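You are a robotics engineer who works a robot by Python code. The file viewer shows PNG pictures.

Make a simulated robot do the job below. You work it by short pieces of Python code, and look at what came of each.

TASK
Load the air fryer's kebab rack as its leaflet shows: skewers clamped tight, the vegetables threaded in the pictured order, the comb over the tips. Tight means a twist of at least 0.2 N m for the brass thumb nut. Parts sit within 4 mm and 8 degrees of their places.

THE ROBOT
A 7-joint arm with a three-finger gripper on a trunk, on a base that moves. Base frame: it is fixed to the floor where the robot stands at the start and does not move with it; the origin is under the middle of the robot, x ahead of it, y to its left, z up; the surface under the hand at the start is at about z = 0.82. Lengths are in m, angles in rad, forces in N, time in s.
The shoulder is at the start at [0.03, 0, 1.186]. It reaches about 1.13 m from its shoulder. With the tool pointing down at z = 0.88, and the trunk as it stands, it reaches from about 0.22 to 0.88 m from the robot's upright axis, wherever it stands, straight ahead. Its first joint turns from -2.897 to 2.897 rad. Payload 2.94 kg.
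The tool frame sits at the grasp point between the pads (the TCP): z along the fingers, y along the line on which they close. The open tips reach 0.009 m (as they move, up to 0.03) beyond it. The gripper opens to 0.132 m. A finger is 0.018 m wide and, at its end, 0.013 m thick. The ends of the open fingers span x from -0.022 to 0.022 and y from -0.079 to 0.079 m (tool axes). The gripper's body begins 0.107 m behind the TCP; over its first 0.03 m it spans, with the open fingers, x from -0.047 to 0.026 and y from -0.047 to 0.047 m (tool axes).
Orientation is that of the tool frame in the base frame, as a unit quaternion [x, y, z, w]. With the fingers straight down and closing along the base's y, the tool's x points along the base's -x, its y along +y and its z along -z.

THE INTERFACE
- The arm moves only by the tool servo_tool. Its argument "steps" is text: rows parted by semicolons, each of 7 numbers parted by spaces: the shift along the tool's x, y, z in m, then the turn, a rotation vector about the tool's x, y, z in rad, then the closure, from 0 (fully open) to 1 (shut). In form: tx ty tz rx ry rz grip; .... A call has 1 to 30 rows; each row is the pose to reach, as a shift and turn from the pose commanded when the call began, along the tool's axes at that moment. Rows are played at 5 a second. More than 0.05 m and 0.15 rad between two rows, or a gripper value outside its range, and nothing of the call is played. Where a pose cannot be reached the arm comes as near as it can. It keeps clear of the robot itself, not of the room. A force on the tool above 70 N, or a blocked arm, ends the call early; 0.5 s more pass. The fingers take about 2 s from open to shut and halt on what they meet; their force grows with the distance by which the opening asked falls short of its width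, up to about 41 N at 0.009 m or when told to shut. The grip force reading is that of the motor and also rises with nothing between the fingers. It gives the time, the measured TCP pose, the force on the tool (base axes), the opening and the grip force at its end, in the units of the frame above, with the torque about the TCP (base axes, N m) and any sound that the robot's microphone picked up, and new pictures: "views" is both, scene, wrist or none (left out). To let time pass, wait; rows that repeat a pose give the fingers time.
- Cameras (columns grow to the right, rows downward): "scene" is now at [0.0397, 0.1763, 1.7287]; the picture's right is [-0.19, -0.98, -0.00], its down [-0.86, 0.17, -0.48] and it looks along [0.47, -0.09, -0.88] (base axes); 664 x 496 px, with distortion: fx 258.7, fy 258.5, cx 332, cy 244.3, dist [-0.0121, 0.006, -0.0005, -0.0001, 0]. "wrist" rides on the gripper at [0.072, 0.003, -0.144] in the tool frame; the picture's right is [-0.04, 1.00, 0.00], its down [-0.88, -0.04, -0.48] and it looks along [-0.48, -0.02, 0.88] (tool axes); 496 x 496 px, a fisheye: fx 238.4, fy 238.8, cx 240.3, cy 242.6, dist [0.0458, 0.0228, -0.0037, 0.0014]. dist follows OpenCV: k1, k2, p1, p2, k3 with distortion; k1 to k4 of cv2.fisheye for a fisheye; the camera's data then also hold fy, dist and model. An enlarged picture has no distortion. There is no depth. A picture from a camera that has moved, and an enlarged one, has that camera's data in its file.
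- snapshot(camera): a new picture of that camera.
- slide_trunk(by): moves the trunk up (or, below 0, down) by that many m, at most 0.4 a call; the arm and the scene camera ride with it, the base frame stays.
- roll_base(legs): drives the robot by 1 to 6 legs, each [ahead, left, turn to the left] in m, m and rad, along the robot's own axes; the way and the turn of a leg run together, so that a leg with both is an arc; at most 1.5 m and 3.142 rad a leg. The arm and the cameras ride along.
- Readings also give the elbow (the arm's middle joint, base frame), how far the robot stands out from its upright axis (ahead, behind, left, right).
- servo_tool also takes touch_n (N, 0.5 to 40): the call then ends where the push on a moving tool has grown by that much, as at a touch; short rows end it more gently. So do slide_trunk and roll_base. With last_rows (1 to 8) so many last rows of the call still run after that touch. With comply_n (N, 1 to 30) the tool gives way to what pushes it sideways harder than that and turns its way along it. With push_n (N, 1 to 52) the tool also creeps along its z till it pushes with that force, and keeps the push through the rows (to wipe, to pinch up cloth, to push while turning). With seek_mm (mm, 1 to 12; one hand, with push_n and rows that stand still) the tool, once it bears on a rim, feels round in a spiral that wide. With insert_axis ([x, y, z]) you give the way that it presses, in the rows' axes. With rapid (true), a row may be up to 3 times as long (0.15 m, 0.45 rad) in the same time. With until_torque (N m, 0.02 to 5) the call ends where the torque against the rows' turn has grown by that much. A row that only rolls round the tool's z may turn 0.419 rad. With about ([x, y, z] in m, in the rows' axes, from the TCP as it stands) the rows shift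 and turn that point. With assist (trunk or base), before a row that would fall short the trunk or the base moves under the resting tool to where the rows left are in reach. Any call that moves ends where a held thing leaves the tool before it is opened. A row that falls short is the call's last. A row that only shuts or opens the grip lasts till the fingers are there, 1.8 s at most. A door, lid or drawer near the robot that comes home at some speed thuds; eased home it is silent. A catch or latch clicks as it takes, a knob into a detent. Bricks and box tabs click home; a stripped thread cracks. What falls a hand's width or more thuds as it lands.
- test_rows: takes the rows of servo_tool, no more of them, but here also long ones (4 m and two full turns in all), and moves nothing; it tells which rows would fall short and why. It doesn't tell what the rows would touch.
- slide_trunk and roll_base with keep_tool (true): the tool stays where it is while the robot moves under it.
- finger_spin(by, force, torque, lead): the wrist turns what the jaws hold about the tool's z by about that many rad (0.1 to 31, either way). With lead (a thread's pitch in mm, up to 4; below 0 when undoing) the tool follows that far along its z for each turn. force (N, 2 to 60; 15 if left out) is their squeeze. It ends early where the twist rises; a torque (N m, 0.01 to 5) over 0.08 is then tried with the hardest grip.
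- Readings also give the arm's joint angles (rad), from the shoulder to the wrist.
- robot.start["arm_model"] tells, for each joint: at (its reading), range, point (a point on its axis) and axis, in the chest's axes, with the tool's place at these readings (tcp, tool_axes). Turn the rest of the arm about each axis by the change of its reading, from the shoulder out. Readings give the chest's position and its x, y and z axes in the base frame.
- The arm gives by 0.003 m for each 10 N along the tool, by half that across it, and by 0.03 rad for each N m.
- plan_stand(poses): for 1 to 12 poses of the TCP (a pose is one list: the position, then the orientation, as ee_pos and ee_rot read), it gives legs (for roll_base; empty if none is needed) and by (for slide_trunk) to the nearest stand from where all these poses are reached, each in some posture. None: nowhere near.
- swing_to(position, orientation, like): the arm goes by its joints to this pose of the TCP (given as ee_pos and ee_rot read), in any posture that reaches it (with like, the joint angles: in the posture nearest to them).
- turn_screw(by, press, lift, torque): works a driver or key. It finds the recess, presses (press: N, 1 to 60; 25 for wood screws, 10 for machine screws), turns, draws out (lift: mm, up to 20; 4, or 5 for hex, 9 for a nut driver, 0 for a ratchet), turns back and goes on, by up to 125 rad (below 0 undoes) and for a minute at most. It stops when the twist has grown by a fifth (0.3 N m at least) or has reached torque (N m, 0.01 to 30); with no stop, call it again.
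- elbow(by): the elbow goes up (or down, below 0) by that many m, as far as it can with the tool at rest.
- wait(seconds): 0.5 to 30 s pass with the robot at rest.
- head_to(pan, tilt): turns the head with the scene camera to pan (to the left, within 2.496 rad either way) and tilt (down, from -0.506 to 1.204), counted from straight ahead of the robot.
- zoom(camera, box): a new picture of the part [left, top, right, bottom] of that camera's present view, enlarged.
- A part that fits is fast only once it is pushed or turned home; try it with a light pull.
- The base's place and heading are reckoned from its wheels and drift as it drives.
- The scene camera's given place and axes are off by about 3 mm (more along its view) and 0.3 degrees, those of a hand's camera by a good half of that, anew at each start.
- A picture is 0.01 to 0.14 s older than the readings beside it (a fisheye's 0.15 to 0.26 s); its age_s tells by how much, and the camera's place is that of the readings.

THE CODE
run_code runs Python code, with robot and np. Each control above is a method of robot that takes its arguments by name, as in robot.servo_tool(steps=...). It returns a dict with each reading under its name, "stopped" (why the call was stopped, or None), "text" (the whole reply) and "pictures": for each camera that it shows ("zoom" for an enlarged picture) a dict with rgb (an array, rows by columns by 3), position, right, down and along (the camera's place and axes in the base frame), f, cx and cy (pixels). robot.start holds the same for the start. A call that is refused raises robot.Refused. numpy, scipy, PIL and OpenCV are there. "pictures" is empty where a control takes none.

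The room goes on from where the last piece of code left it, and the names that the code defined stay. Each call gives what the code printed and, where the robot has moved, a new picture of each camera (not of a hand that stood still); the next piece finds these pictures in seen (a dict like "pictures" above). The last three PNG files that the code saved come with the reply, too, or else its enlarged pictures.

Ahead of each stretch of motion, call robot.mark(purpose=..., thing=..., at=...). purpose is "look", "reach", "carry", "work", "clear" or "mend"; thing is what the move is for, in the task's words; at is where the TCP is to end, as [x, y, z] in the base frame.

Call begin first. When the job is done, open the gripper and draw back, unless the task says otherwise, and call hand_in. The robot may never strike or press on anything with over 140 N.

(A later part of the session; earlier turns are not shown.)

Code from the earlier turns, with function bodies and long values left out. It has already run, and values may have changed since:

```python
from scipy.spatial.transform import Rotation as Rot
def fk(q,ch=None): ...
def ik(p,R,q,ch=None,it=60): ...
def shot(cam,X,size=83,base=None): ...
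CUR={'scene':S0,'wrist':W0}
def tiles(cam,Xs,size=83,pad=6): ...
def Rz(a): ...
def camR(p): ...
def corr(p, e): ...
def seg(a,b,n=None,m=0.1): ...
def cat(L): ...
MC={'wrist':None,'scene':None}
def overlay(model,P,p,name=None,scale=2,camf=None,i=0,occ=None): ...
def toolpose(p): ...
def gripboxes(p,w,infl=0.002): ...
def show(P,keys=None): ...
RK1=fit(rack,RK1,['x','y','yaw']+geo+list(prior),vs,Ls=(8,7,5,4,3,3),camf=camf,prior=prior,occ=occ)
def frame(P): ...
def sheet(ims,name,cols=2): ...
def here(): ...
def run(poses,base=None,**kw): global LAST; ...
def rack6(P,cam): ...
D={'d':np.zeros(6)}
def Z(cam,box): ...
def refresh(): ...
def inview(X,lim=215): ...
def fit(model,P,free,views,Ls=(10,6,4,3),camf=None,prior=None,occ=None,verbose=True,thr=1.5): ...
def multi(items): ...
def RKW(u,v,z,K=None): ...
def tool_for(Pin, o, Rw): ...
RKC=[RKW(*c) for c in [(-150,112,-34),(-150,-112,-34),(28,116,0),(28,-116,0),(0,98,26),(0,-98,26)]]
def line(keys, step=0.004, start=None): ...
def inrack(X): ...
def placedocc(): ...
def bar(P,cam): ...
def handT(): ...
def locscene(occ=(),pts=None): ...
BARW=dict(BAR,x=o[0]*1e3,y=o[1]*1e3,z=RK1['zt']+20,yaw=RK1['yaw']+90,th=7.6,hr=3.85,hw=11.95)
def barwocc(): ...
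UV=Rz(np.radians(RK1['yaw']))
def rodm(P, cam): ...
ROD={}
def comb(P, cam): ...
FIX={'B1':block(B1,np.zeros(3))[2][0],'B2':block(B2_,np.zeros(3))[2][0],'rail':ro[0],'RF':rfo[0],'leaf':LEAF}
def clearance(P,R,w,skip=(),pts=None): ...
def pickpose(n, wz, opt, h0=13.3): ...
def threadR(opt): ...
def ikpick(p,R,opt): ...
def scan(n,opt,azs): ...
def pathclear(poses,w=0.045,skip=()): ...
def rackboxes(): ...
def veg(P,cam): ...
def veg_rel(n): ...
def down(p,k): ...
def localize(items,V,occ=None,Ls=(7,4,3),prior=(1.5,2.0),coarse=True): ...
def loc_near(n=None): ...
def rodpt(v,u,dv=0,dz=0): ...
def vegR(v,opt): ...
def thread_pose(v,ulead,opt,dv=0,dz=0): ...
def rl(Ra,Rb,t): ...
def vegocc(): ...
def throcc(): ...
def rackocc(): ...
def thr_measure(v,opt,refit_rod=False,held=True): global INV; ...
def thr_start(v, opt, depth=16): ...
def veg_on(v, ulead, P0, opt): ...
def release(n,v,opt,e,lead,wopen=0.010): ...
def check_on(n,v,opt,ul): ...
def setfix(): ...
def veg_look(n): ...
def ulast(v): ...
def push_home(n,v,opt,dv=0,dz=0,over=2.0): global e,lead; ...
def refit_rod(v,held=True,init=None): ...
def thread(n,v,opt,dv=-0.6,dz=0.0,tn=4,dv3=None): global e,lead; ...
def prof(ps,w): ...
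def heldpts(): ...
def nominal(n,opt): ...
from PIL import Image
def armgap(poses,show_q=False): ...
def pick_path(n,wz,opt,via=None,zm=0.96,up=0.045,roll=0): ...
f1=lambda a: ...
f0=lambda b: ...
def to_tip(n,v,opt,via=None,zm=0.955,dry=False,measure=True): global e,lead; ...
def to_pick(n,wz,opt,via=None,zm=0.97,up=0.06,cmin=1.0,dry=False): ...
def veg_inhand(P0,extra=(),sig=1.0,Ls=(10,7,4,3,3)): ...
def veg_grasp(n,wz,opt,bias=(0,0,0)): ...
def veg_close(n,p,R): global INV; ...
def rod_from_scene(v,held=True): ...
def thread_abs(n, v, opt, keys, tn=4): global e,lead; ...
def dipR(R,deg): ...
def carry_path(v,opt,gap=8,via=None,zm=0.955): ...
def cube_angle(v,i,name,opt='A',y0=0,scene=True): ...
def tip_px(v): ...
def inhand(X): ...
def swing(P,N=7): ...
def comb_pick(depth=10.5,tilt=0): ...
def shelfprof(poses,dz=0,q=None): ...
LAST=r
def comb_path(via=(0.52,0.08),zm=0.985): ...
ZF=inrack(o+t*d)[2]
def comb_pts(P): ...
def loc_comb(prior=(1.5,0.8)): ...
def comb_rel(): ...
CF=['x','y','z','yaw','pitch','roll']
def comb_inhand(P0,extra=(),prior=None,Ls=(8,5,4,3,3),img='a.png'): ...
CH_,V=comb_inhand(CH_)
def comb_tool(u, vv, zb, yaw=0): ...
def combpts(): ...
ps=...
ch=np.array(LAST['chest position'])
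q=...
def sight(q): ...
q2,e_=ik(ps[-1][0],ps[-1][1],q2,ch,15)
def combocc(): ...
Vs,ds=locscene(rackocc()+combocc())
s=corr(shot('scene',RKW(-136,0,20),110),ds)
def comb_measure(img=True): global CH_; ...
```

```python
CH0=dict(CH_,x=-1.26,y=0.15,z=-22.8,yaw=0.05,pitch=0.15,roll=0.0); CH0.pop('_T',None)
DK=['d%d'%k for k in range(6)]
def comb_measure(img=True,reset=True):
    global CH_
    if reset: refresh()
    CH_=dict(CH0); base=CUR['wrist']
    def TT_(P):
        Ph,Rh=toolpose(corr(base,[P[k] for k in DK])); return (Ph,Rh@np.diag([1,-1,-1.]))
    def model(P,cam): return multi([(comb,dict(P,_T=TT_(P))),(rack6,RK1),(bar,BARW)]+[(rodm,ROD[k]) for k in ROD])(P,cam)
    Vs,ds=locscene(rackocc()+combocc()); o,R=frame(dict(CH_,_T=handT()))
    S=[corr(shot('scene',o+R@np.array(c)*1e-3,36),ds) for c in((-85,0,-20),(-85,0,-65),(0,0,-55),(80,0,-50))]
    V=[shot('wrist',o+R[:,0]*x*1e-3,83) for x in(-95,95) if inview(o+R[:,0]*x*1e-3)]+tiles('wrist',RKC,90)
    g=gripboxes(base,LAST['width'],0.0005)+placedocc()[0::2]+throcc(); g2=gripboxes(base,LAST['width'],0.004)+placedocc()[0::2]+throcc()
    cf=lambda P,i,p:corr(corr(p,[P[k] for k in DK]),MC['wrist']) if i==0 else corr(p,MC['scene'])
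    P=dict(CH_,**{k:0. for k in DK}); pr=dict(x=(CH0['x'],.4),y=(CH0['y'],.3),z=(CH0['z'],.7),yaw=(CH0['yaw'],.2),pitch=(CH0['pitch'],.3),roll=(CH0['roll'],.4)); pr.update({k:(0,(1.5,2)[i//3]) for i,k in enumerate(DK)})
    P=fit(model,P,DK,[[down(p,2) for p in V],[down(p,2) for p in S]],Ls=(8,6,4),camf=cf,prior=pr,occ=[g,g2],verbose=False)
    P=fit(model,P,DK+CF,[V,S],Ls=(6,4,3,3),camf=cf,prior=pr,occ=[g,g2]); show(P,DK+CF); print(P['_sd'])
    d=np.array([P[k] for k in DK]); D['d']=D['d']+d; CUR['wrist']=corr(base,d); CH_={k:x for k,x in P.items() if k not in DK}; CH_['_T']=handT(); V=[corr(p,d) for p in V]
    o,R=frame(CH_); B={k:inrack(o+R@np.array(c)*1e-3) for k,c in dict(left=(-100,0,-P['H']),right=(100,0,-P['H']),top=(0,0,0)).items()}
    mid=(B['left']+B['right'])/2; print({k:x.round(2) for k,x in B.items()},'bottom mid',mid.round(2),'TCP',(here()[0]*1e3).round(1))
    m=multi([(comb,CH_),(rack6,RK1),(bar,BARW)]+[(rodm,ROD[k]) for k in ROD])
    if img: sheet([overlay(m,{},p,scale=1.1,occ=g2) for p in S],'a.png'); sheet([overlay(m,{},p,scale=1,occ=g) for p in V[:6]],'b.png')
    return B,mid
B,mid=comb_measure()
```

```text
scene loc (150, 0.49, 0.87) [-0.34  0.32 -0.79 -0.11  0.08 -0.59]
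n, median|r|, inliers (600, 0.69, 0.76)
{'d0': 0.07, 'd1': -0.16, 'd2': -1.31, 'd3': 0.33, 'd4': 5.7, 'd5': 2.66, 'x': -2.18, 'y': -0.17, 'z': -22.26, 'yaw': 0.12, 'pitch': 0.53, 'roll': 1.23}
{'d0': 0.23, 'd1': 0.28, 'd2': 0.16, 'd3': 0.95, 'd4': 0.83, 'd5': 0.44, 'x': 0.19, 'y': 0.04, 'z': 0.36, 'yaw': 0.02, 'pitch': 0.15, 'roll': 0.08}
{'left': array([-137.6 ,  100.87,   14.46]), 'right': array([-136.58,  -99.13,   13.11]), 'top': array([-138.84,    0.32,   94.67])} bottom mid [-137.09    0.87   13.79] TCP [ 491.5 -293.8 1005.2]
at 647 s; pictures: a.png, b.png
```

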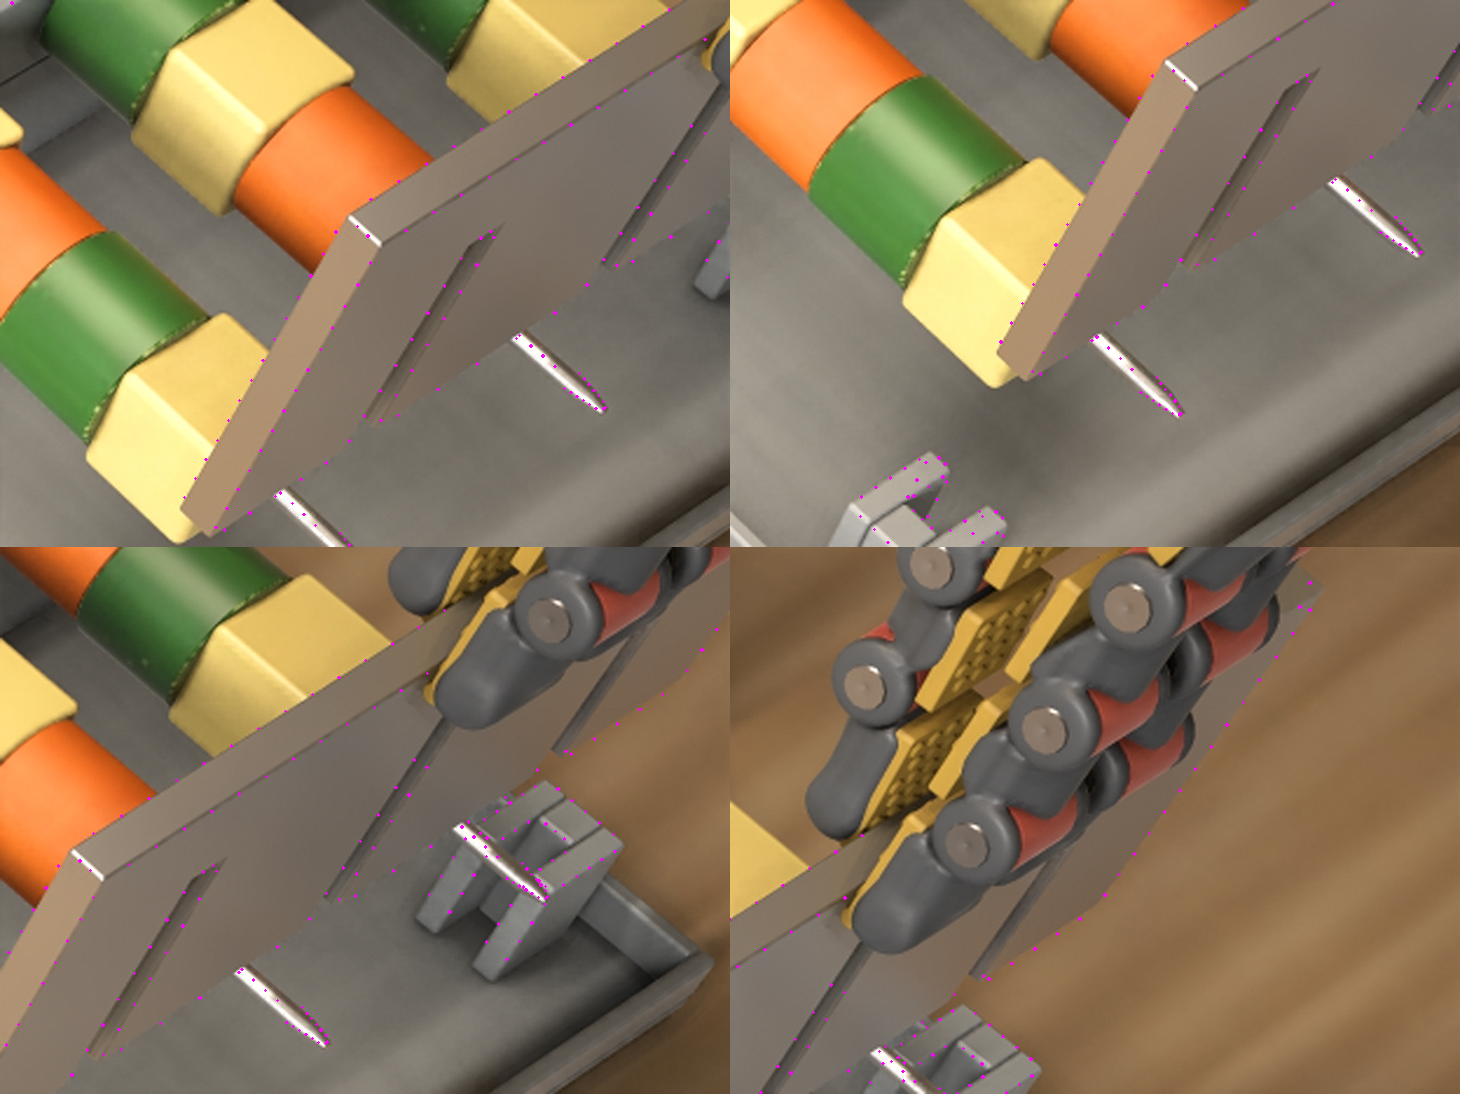

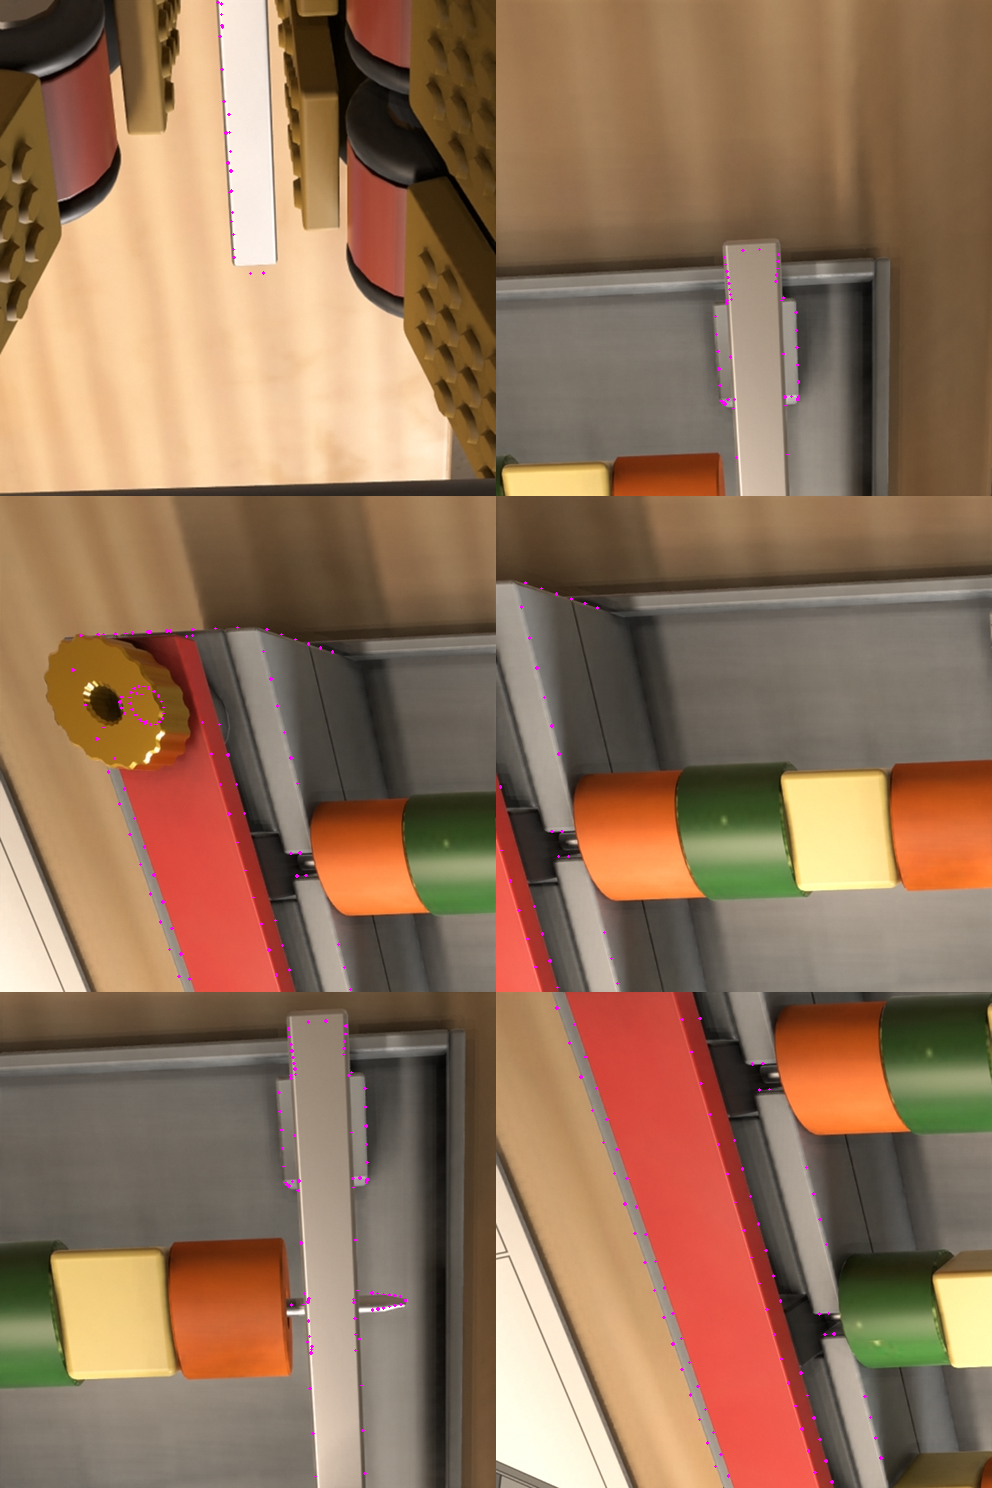

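```python
def combtop(P,cam):
    o,R=frame(P); hl,hw=P['hl'],P['hw']
    L=[seg((a,s*hw,0),(b,s*hw,0),12,.03) for s in(-1,1) for a,b in((-98,-40),(30,98))]+[seg((t*hl,-hw,0),(t*hl,hw,0),14,.2) for t in(-1,1)]
    X,T=cat(L); return o+X@R.T*1e-3,T@R.T,[]
def guidem(P,cam):
    gu,gg,gt,gz=RK1['gu'],RK1['gg'],RK1['gt'],RK1['gz']-RK1['zt']; L=[]
    for s in(-1,1):
        vi,vo=s*RK1['gvi'],s*RK1['gvo']
        for t in(-1,1):
            a,b=gu+t*(gg+.8),gu+t*(gg+gt-.8)
            L+=[seg(RKW(gu+t*(gg+gt),vi,gz),RKW(gu+t*(gg+gt),vo,gz),10,.1),seg(RKW(a,vo,gz),RKW(b,vo,gz),8,.05),seg(RKW(a,vi,gz),RKW(b,vi,gz),8,.05)]
    X,T=cat(L); return X,T,[]
refresh(); CH_=dict(CH0,_T=handT()); o,R=frame(CH_); g=gripboxes(CUR['wrist'],LAST['width'],0.0005)
V=[shot('wrist',o+R[:,0]*x*1e-3,70) for x in(-90,90,50)]
Q=fit(combtop,CH_,['x','y','z','yaw','pitch'],[V],Ls=(8,5,3,3),occ=[g],prior=dict(x=1,y=.5,z=1,yaw=.3,pitch=(0.1,.2))); show(Q,CF); print(Q['_sd'])
Gv=shot('wrist',RKW(-136,-85,-34),60)
sheet([overlay(combtop,Q,p,scale=1.2) for p in V[:2]]+[overlay(multi([(guidem,{}),(rodm,ROD[-62])]),{},Gv,scale=1.2),overlay(multi([(rodm,ROD[0])]),{},shot('wrist',RKW(-136,0,-9),60),scale=1.2)],'a.png')
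```

```text
n, median|r|, inliers (72, 0.41, 0.93)
{'x': -1.44, 'y': -0.17, 'z': -22.96, 'yaw': 0.07, 'pitch': 0.19, 'roll': 0.0}
{'x': 0.1, 'y': 0.03, 'z': 0.25, 'yaw': 0.03, 'pitch': 0.19}
at 647 s; pictures: a.png
```

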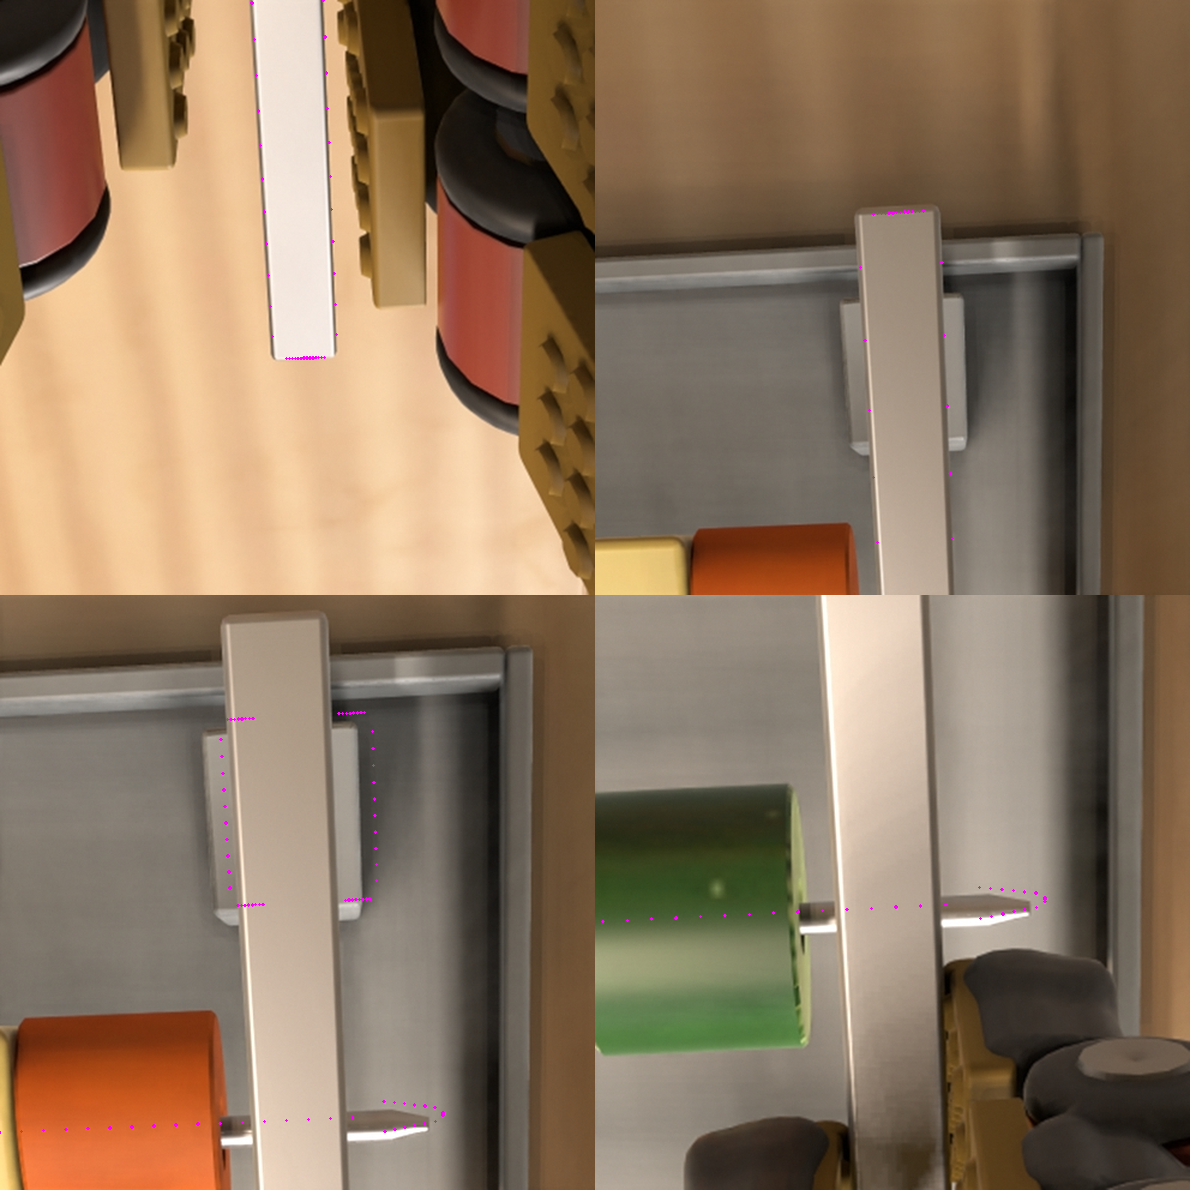

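```python
def combside(P,cam):
    o,R=frame(P); hl,hw,H=P['hl']-.15,P['hw']-.15,P['H']-.15
    L=[seg((-hl,s*hw,0),(-hl,s*hw,-H),24,.05) for s in(-1,1)]+[seg((hl,-hw,0),(hl,-hw,-H),24,.05)]+[seg((-hl,s*hw,0),(-25,s*hw,0),16,.05) for s in(-1,1)]
    L+=[seg((-hl,-hw,-H),(-hl,hw,-H),8,.15),seg((-hl,-hw,0),(-hl,hw,0),6,.15),seg((-hl,-hw,-H),(-67,-hw,-H),8,.1),seg((67,-hw,-H),(hl,-hw,-H),8,.1)]
    X,T=cat(L); return o+X@R.T*1e-3,T@R.T,[]
def comb_measure(img=True,zprior=1.0):
    global CH_
    refresh(); CH_=dict(CH0,_T=handT()); o,R=frame(CH_); g=gripboxes(CUR['wrist'],LAST['width'],0.0005)
    # wrist camera against the near guide and the tips: shift only, turn held close to the readings
    base=CUR['wrist']; V=[shot('wrist',RKW(-136,-85,-34),60),shot('wrist',RKW(-136,0,-9),60),shot('wrist',RKW(-22,-70,0),90),shot('wrist',RKW(-22,20,0),90)]
    M=camR(base); P=dict(u=-2.05,v=-1.05,z=0.,r=0.); P.update(SH)
    def cam6(P): 
        rv=M.T@np.array([0,0,P['r']]); return np.r_[M.T@(UV@np.array([P['u'],P['v'],P['z']])),rv]
    cf=lambda P,i,p:corr(corr(p,cam6(P)),MC['wrist']); occ=g+combocc()+throcc()+barwocc()
    blk=lambda P,cam:cat([seg(RKW(-21.9,a,0),RKW(-21.9,b,0),12,.1) for a,b in((-112,-80),(-44,-18),(18,44))])+([],)
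    m=multi([(guidem,{}),(rodm,ROD[-62]),(rodm,ROD[0])])
    P=fit(m,P,['u','v'],[V[:2]],Ls=(10,6,4,3),camf=cf,occ=[occ],prior=dict(u=2,v=2)); show(P); SH.update(u=P['u'],v=P['v'])
    d=cam6(P); D['d']=D['d']+d; CUR['wrist']=corr(base,d); V=[corr(p,d) for p in V]
    CH_=dict(CH0,_T=handT()); Vs,ds=locscene(rackocc()+combocc()); o,R=frame(CH_)
    S=[corr(shot('scene',o+R@np.array(c)*1e-3,36),ds) for c in((-85,0,-20),(-95,0,-75),(90,0,-55))]
    g2=gripboxes(CUR['wrist'],LAST['width'],0.004)+[FIX[k] for k in('guide1',)]*0
    Q=fit(combside,CH_,CF,[S],Ls=(8,5,4,3,3),occ=[g2],prior=dict(x=.25,y=.25,z=zprior,yaw=.1,pitch=.15,roll=1)); show(Q,CF); print(Q['_sd']); CH_=Q
    o,R=frame(CH_); B={k:inrack(o+R@np.array(c)*1e-3) for k,c in dict(left=(-100,0,-Q['H']),right=(100,0,-Q['H']),top=(0,0,0)).items()}
    mid=(B['left']+B['right'])/2; print({k:x.round(2) for k,x in B.items()},'bottom mid',mid.round(2),'TCP',(here()[0]*1e3).round(1))
    if img:
        sheet([overlay(multi([(combside,CH_),(guidem,{})]),{},p,scale=1.15) for p in S],'a.png')
        sheet([overlay(multi([(guidem,{}),(rodm,ROD[-62]),(rodm,ROD[0]),(combtop,CH_)]),{},p,scale=1.3,occ=throcc()) for p in V[:2]],'b.png')
    return B,mid
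SH={}; CH0.update(x=-1.15,y=-0.1,z=-22.8,yaw=0.07,pitch=0.15,roll=0.6); B,mid=comb_measure()
```

```text
n, median|r|, inliers (52, 1.44, 0.48)
{'u': -2.07, 'v': -0.6, 'z': 0.0, 'r': 0.0}
scene loc (145, 0.47, 0.86) [-0.33  0.34 -0.77 -0.11  0.09 -0.61]
n, median|r|, inliers (111, 0.22, 0.88)
{'x': -1.43, 'y': 0.82, 'z': -21.64, 'yaw': 0.06, 'pitch': 0.24, 'roll': 1.02}
{'x': 0.22, 'y': 0.1, 'z': 0.29, 'yaw': 0.03, 'pitch': 0.09, 'roll': 0.08}
{'left': array([-137.14,   99.89,   13.54]), 'right': array([-136.42, -100.11,   13.18]), 'top': array([-138.75,   -0.27,   94.23])} bottom mid [-136.78   -0.11   13.36] TCP [ 490.5 -294.1 1004.1]
at 647 s; pictures: a.png, b.png
```

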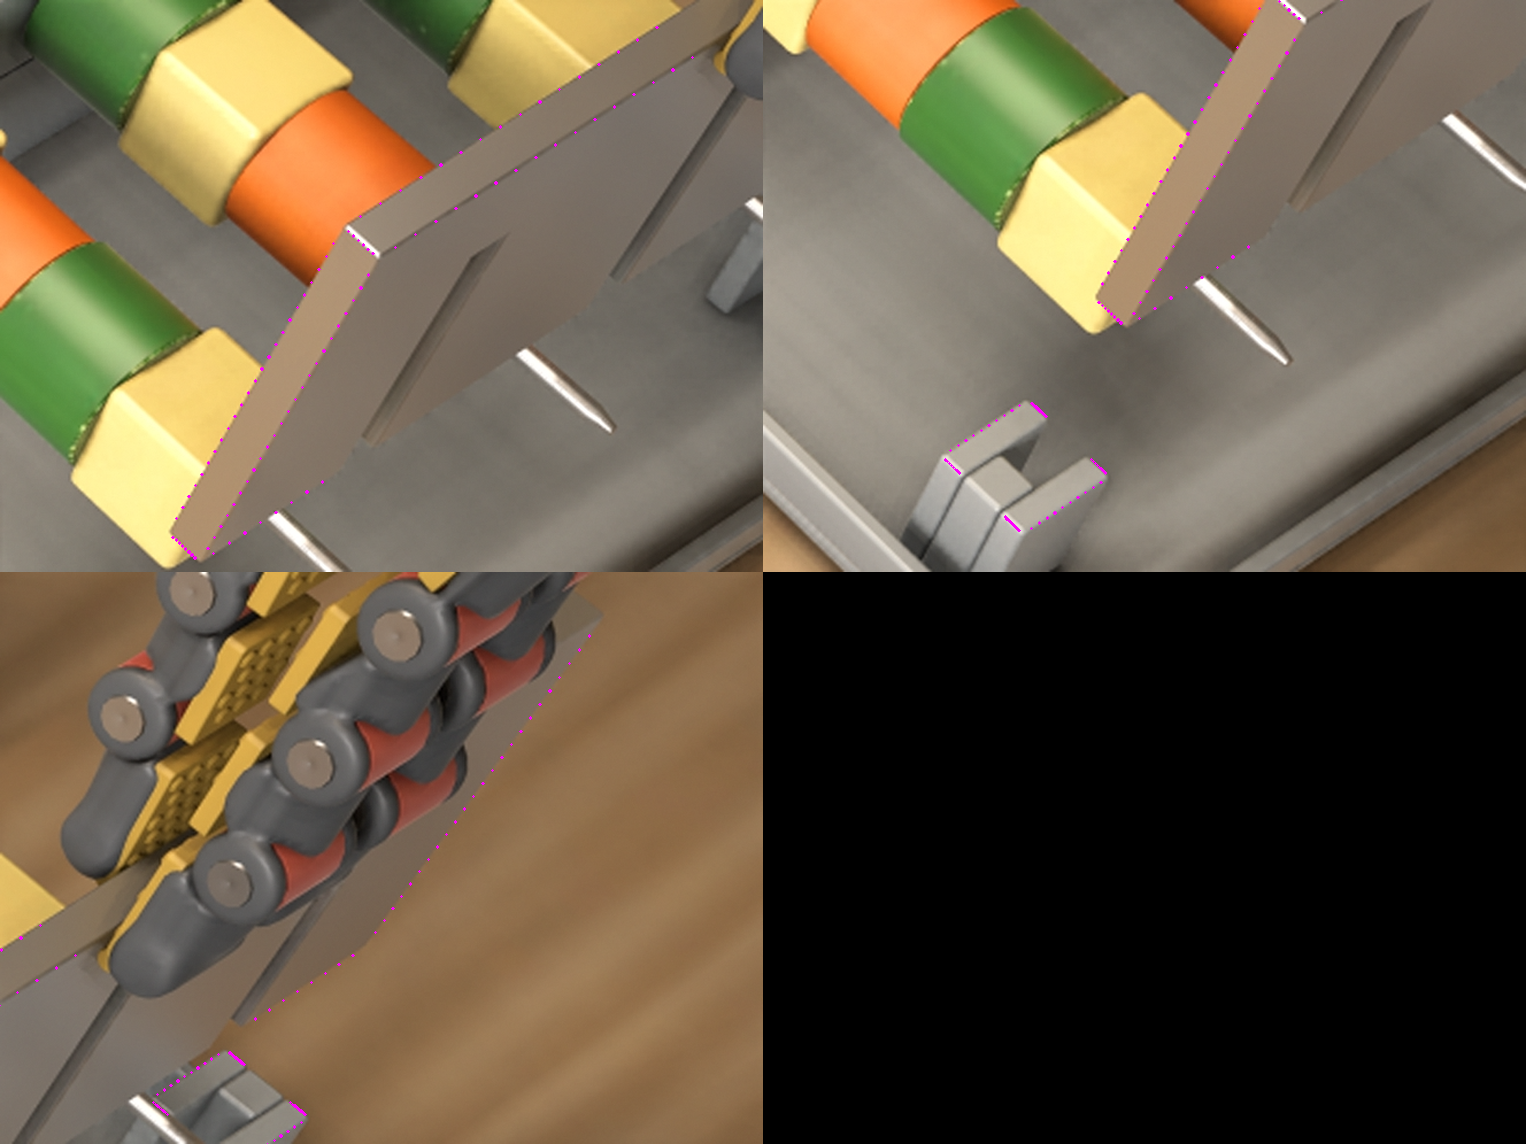

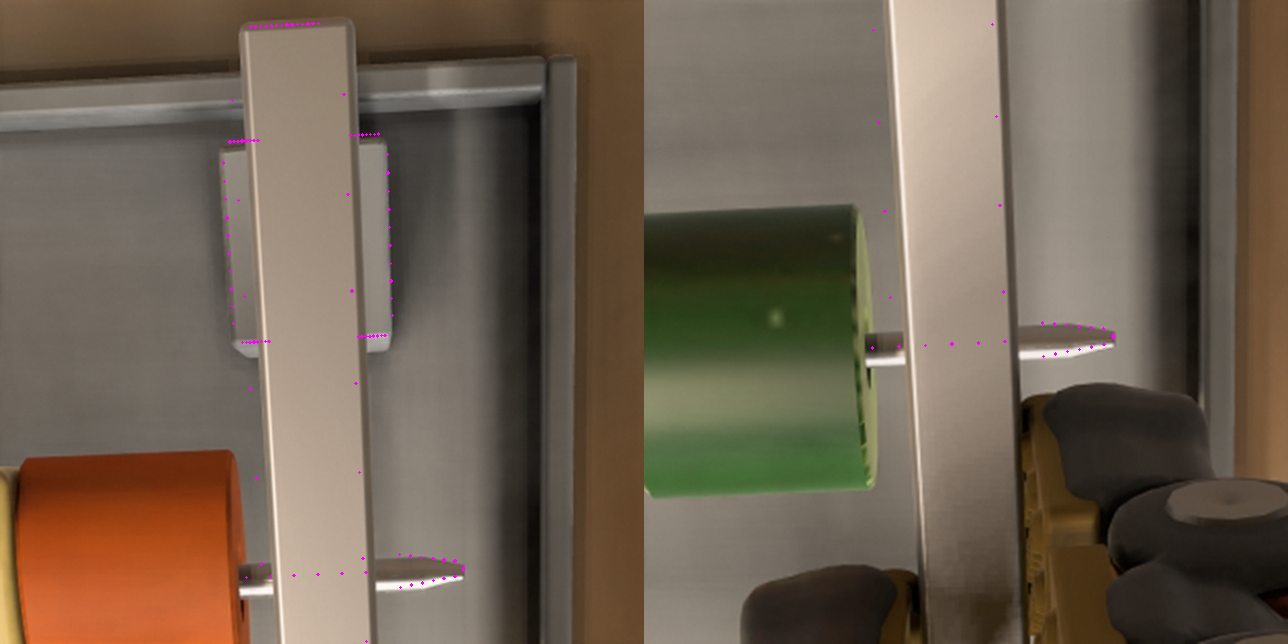

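```python
def comb_move(u,vv,zb,step=0.004,first=0.3,lean=0.0,yaw=0.0,**kw):
    Ph,Rh=here(); Rw=Rz(np.radians(RK1['yaw']-90+yaw))@Rot.from_euler('x',lean,degrees=True).as_matrix()
    pt,Rt=tool_for(CH_,RKW(u,vv,zb)+Rw[:,2]*CH_['H']*1e-3,Rw); p1=pt.copy(); p1[2]=Ph[2]+(pt[2]-Ph[2])*first
    ps=line([(p1,Rt,1.0),(pt,Rt,1.0)],step); print(len(ps),'rows, shift',(UV.T@(pt-Ph)*1e3).round(2),'turn',(Rot.from_matrix(Rt@Rh.T).as_rotvec()@UV*1e3).round(1))
    return run(ps,**kw)
robot.mark(purpose='work',thing='comb',at=list(comb_tool(-136.3,0,ZF)[0]))
r=comb_move(-136.4,0.2,-29.5,first=0.28,lean=0.2,touch_n=3)
CH0.update(roll=1.0,pitch=0.2); B,mid=comb_measure()
```

```text
12 rows, shift [  2.52   0.51 -42.82] turn [-1.9 20.9 -3.6]
t 649.4 stop=None | P [ 493.3 -291.7  961.1] F [-0.8, 0.2, -3.2] T [0.0, 0.02, -0.02] w 0.0079 gf 40.8 | q [ 0.56  0.07  0.45  1.56 -0.01  1.06 -2.54] elbow [ 0.17 -0.09  1.4 ] trunk -0.063 | err mm [ 0.7  0.9 -0.2] mrad [-0.2 -4.8  0.1]
   > joints allow a turn about the tool's z of: [5.411, -0.349]
n, median|r|, inliers (33, 0.57, 0.7)
{'u': -1.73, 'v': 0.02, 'z': 0.0, 'r': 0.0}
scene loc (121, 0.51, 0.8) [-0.8   0.54 -0.77 -0.09 -0.02 -0.16]
n, median|r|, inliers (21, 0.32, 0.76)
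{'x': -0.99, 'y': -0.1, 'z': -20.66, 'yaw': 0.08, 'pitch': 0.27, 'roll': 0.08}
{'x': 0.23, 'y': 0.23, 'z': 0.34, 'yaw': 0.07, 'pitch': 0.1, 'roll': 0.21}
{'left': array([-138.93,  100.11,  -28.9 ]), 'right': array([-138.84,  -99.89,  -28.54]), 'top': array([-138.18,    0.25,   52.18])} bottom mid [-138.88    0.11  -28.72] TCP [ 491.7 -292.4  961.1]
at 649 s; pictures: scene, wrist, a.png, b.png
```

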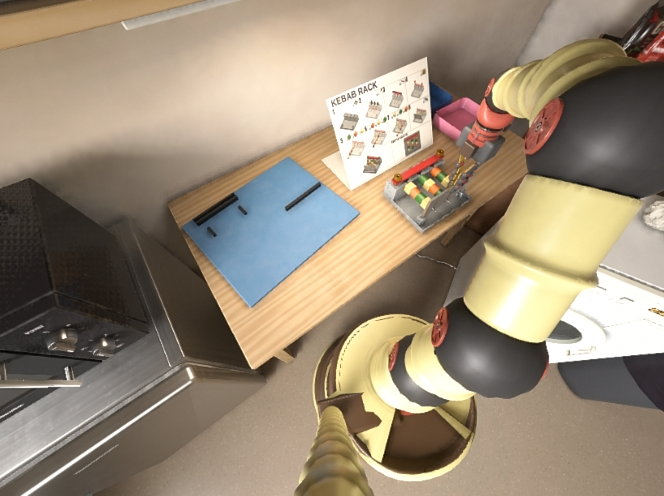

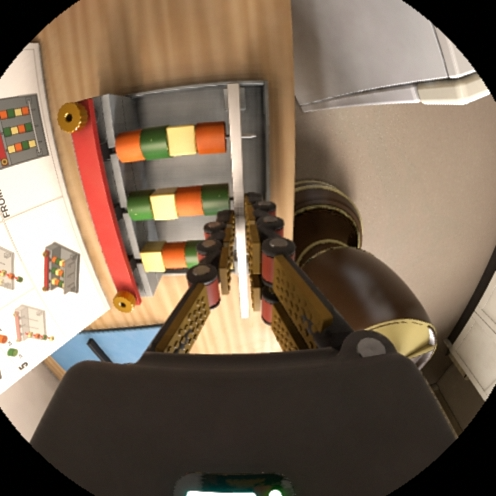

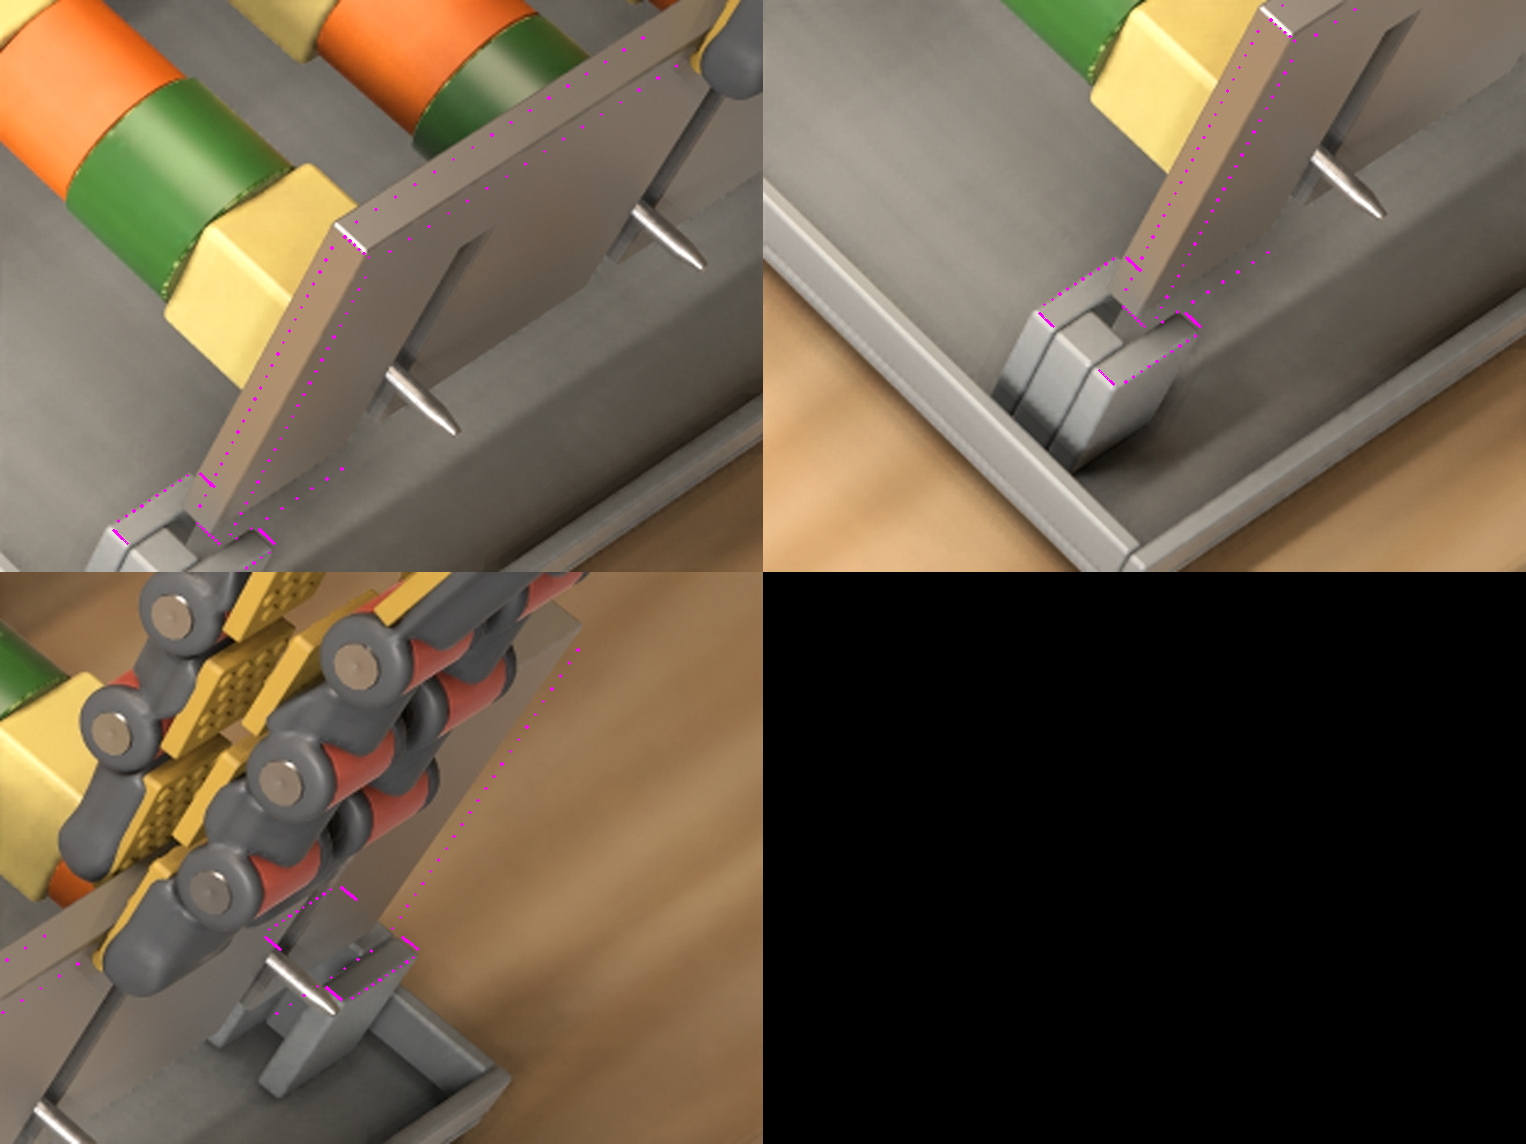

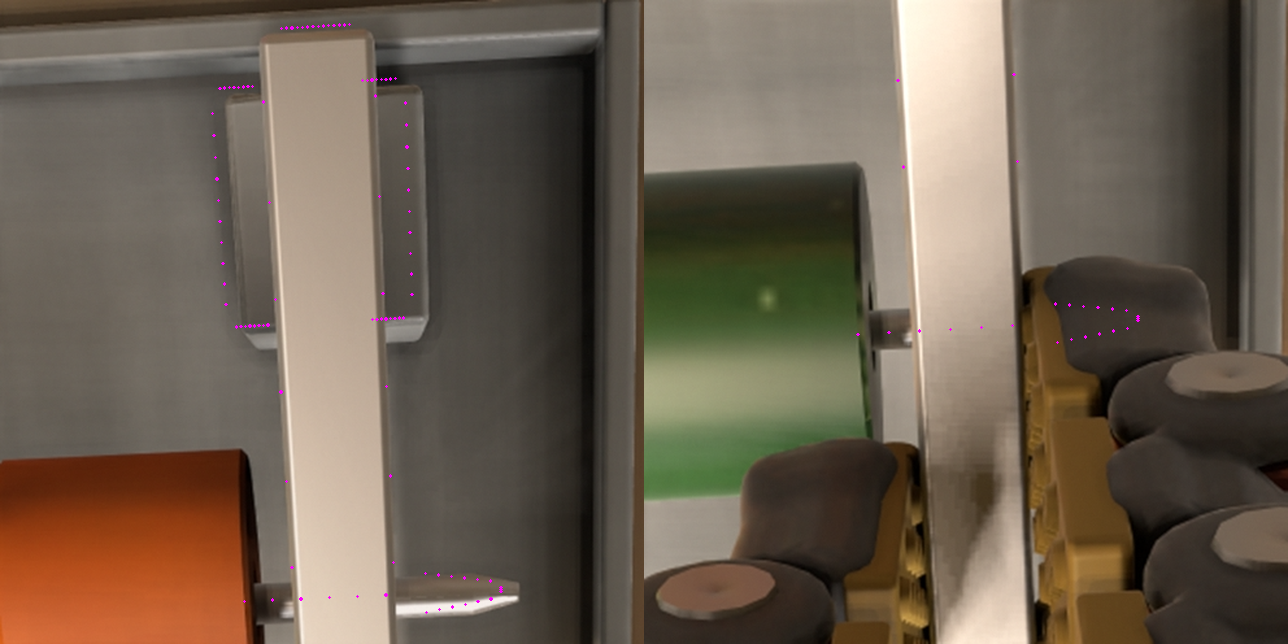

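```python
SH.update(u=0.0,v=-0.4); CH0.update(y=0.3,z=-22.2); B,mid=comb_measure()
```

```text
n, median|r|, inliers (62, 1.12, 0.58)
{'u': 0.11, 'v': -0.58, 'z': 0.0, 'r': 0.0}
scene loc (123, 0.52, 0.81) [-0.76  0.56 -0.77 -0.09 -0.06 -0.21]
n, median|r|, inliers (133, 0.5, 0.89)
{'x': -1.12, 'y': 0.17, 'z': -21.1, 'yaw': 0.03, 'pitch': 0.26, 'roll': 1.07}
{'x': 0.22, 'y': 0.1, 'z': 0.29, 'yaw': 0.02, 'pitch': 0.08, 'roll': 0.07}
{'left': array([-135.33,   99.61,  -29.36]), 'right': array([-135.43, -100.39,  -28.96]), 'top': array([-136.08,   -0.23,   51.73])} bottom mid [-135.38   -0.39  -29.16] TCP [ 493.7 -292.2  961.1]
at 649 s; pictures: a.png, b.png
```

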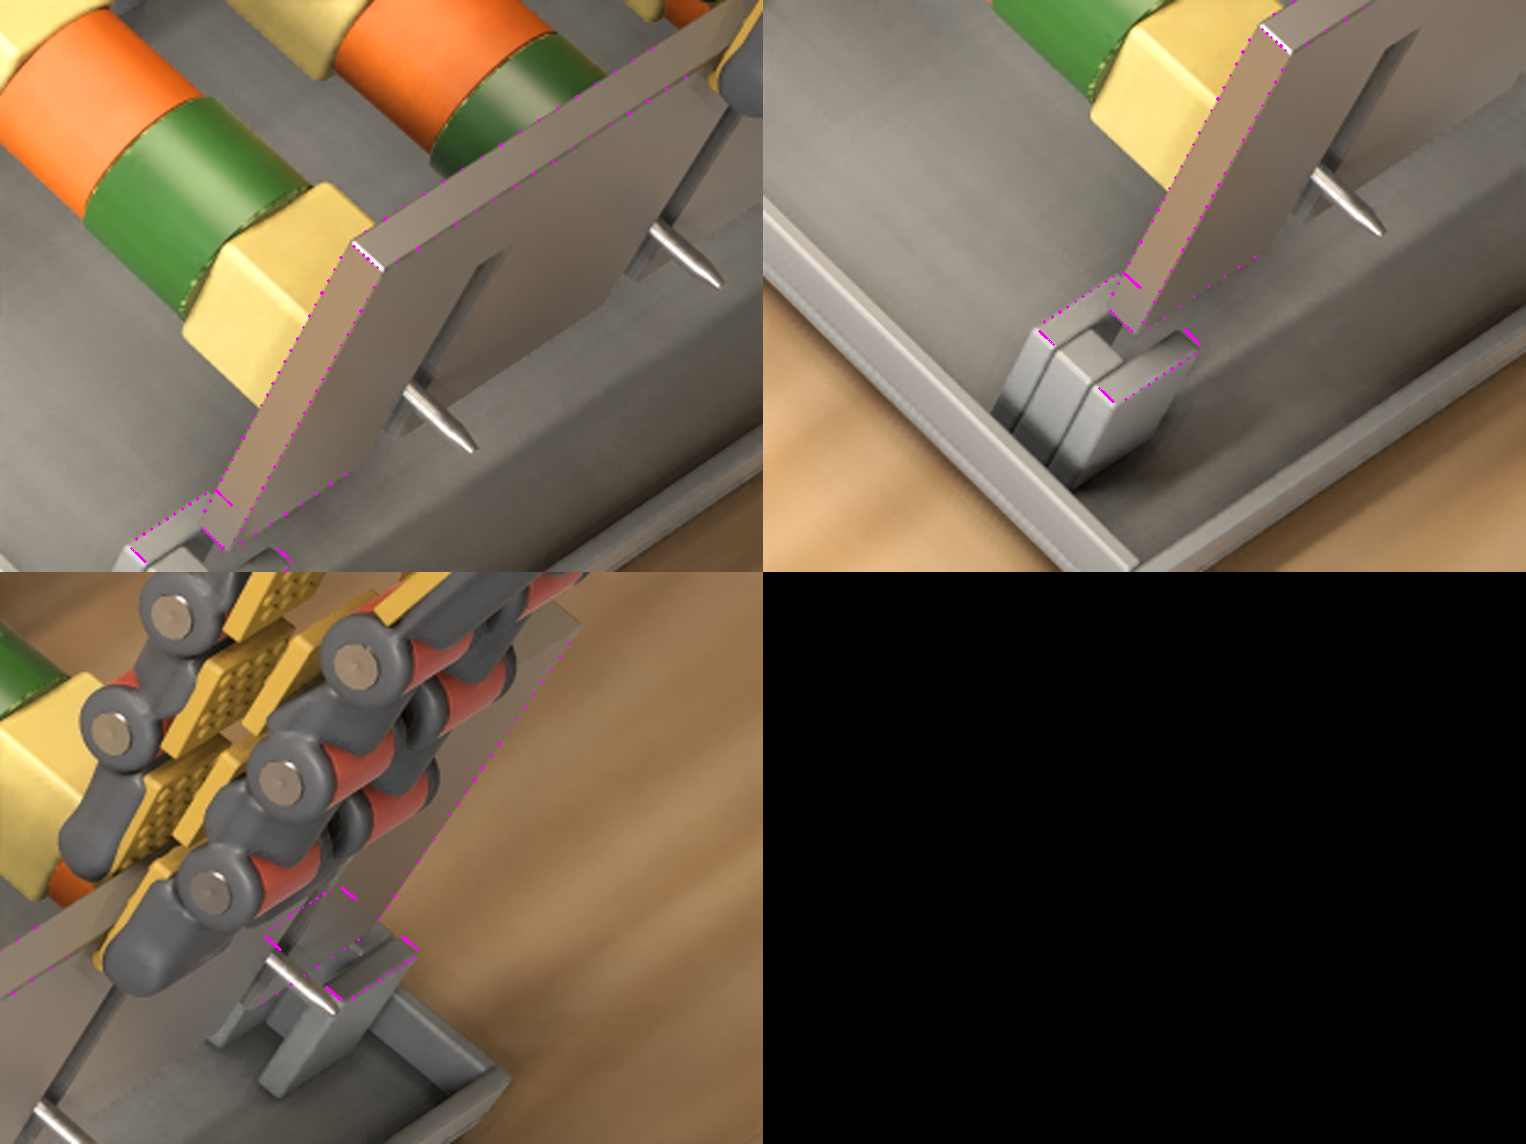

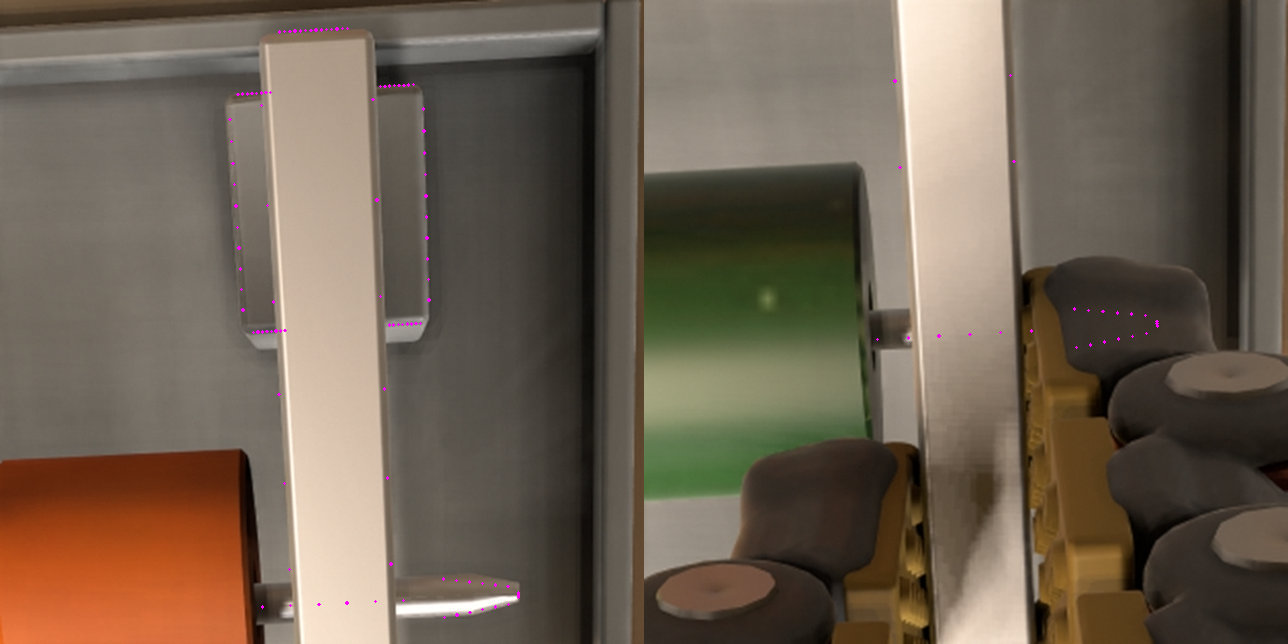

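```python
r=comb_move(-136.45,0.0,ZF-2.0,step=0.003,first=0.06,lean=0.45,touch_n=5)
B,mid=comb_measure()
```

```text
12 rows, shift [ -0.99   0.18 -34.52] turn [2.  0.7 0.5]
t 651.0 stop=stopped in row 6: the force on the tool changed by as much as was asked; the commanded pose now lies on the row's line, as far along as the tool got | P [ 493.2 -292.1  953.9] F [0.0, 1.6, -2.0] T [0.07, -0.09, 0.09] w 0.0079 gf 41.5 | q [ 0.56  0.06  0.46  1.57 -0.02  1.04 -2.54] elbow [ 0.17 -0.09  1.4 ] trunk -0.066 | err mm [ 0.5  0.3 27.3] mrad [-5.5 -6.3 -0.2]
   > joints allow a turn about the tool's z of: [5.411, -0.349]
   > stopped in row 6: the force on the tool changed by as much as was asked; the commanded pose now lies on the row's line, as far along as the tool got
n, median|r|, inliers (61, 0.57, 0.69)
{'u': -0.13, 'v': -0.05, 'z': 0.0, 'r': 0.0}
scene loc (121, 0.61, 0.83) [-0.79  0.5  -0.88 -0.06 -0.   -0.21]
n, median|r|, inliers (132, 0.55, 0.8)
{'x': -1.01, 'y': 0.01, 'z': -21.49, 'yaw': 0.09, 'pitch': 0.05, 'roll': 0.58}
{'x': 0.22, 'y': 0.11, 'z': 0.3, 'yaw': 0.03, 'pitch': 0.1, 'roll': 0.07}
{'left': array([-136.56,   98.87,  -37.86]), 'right': array([-136.35, -101.12,  -35.63]), 'top': array([-136.69,   -0.23,   44.15])} bottom mid [-136.46   -1.13  -36.74] TCP [ 493.1 -292.2  953.9]
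at 651 s; pictures: scene, wrist, a.png, b.png
```

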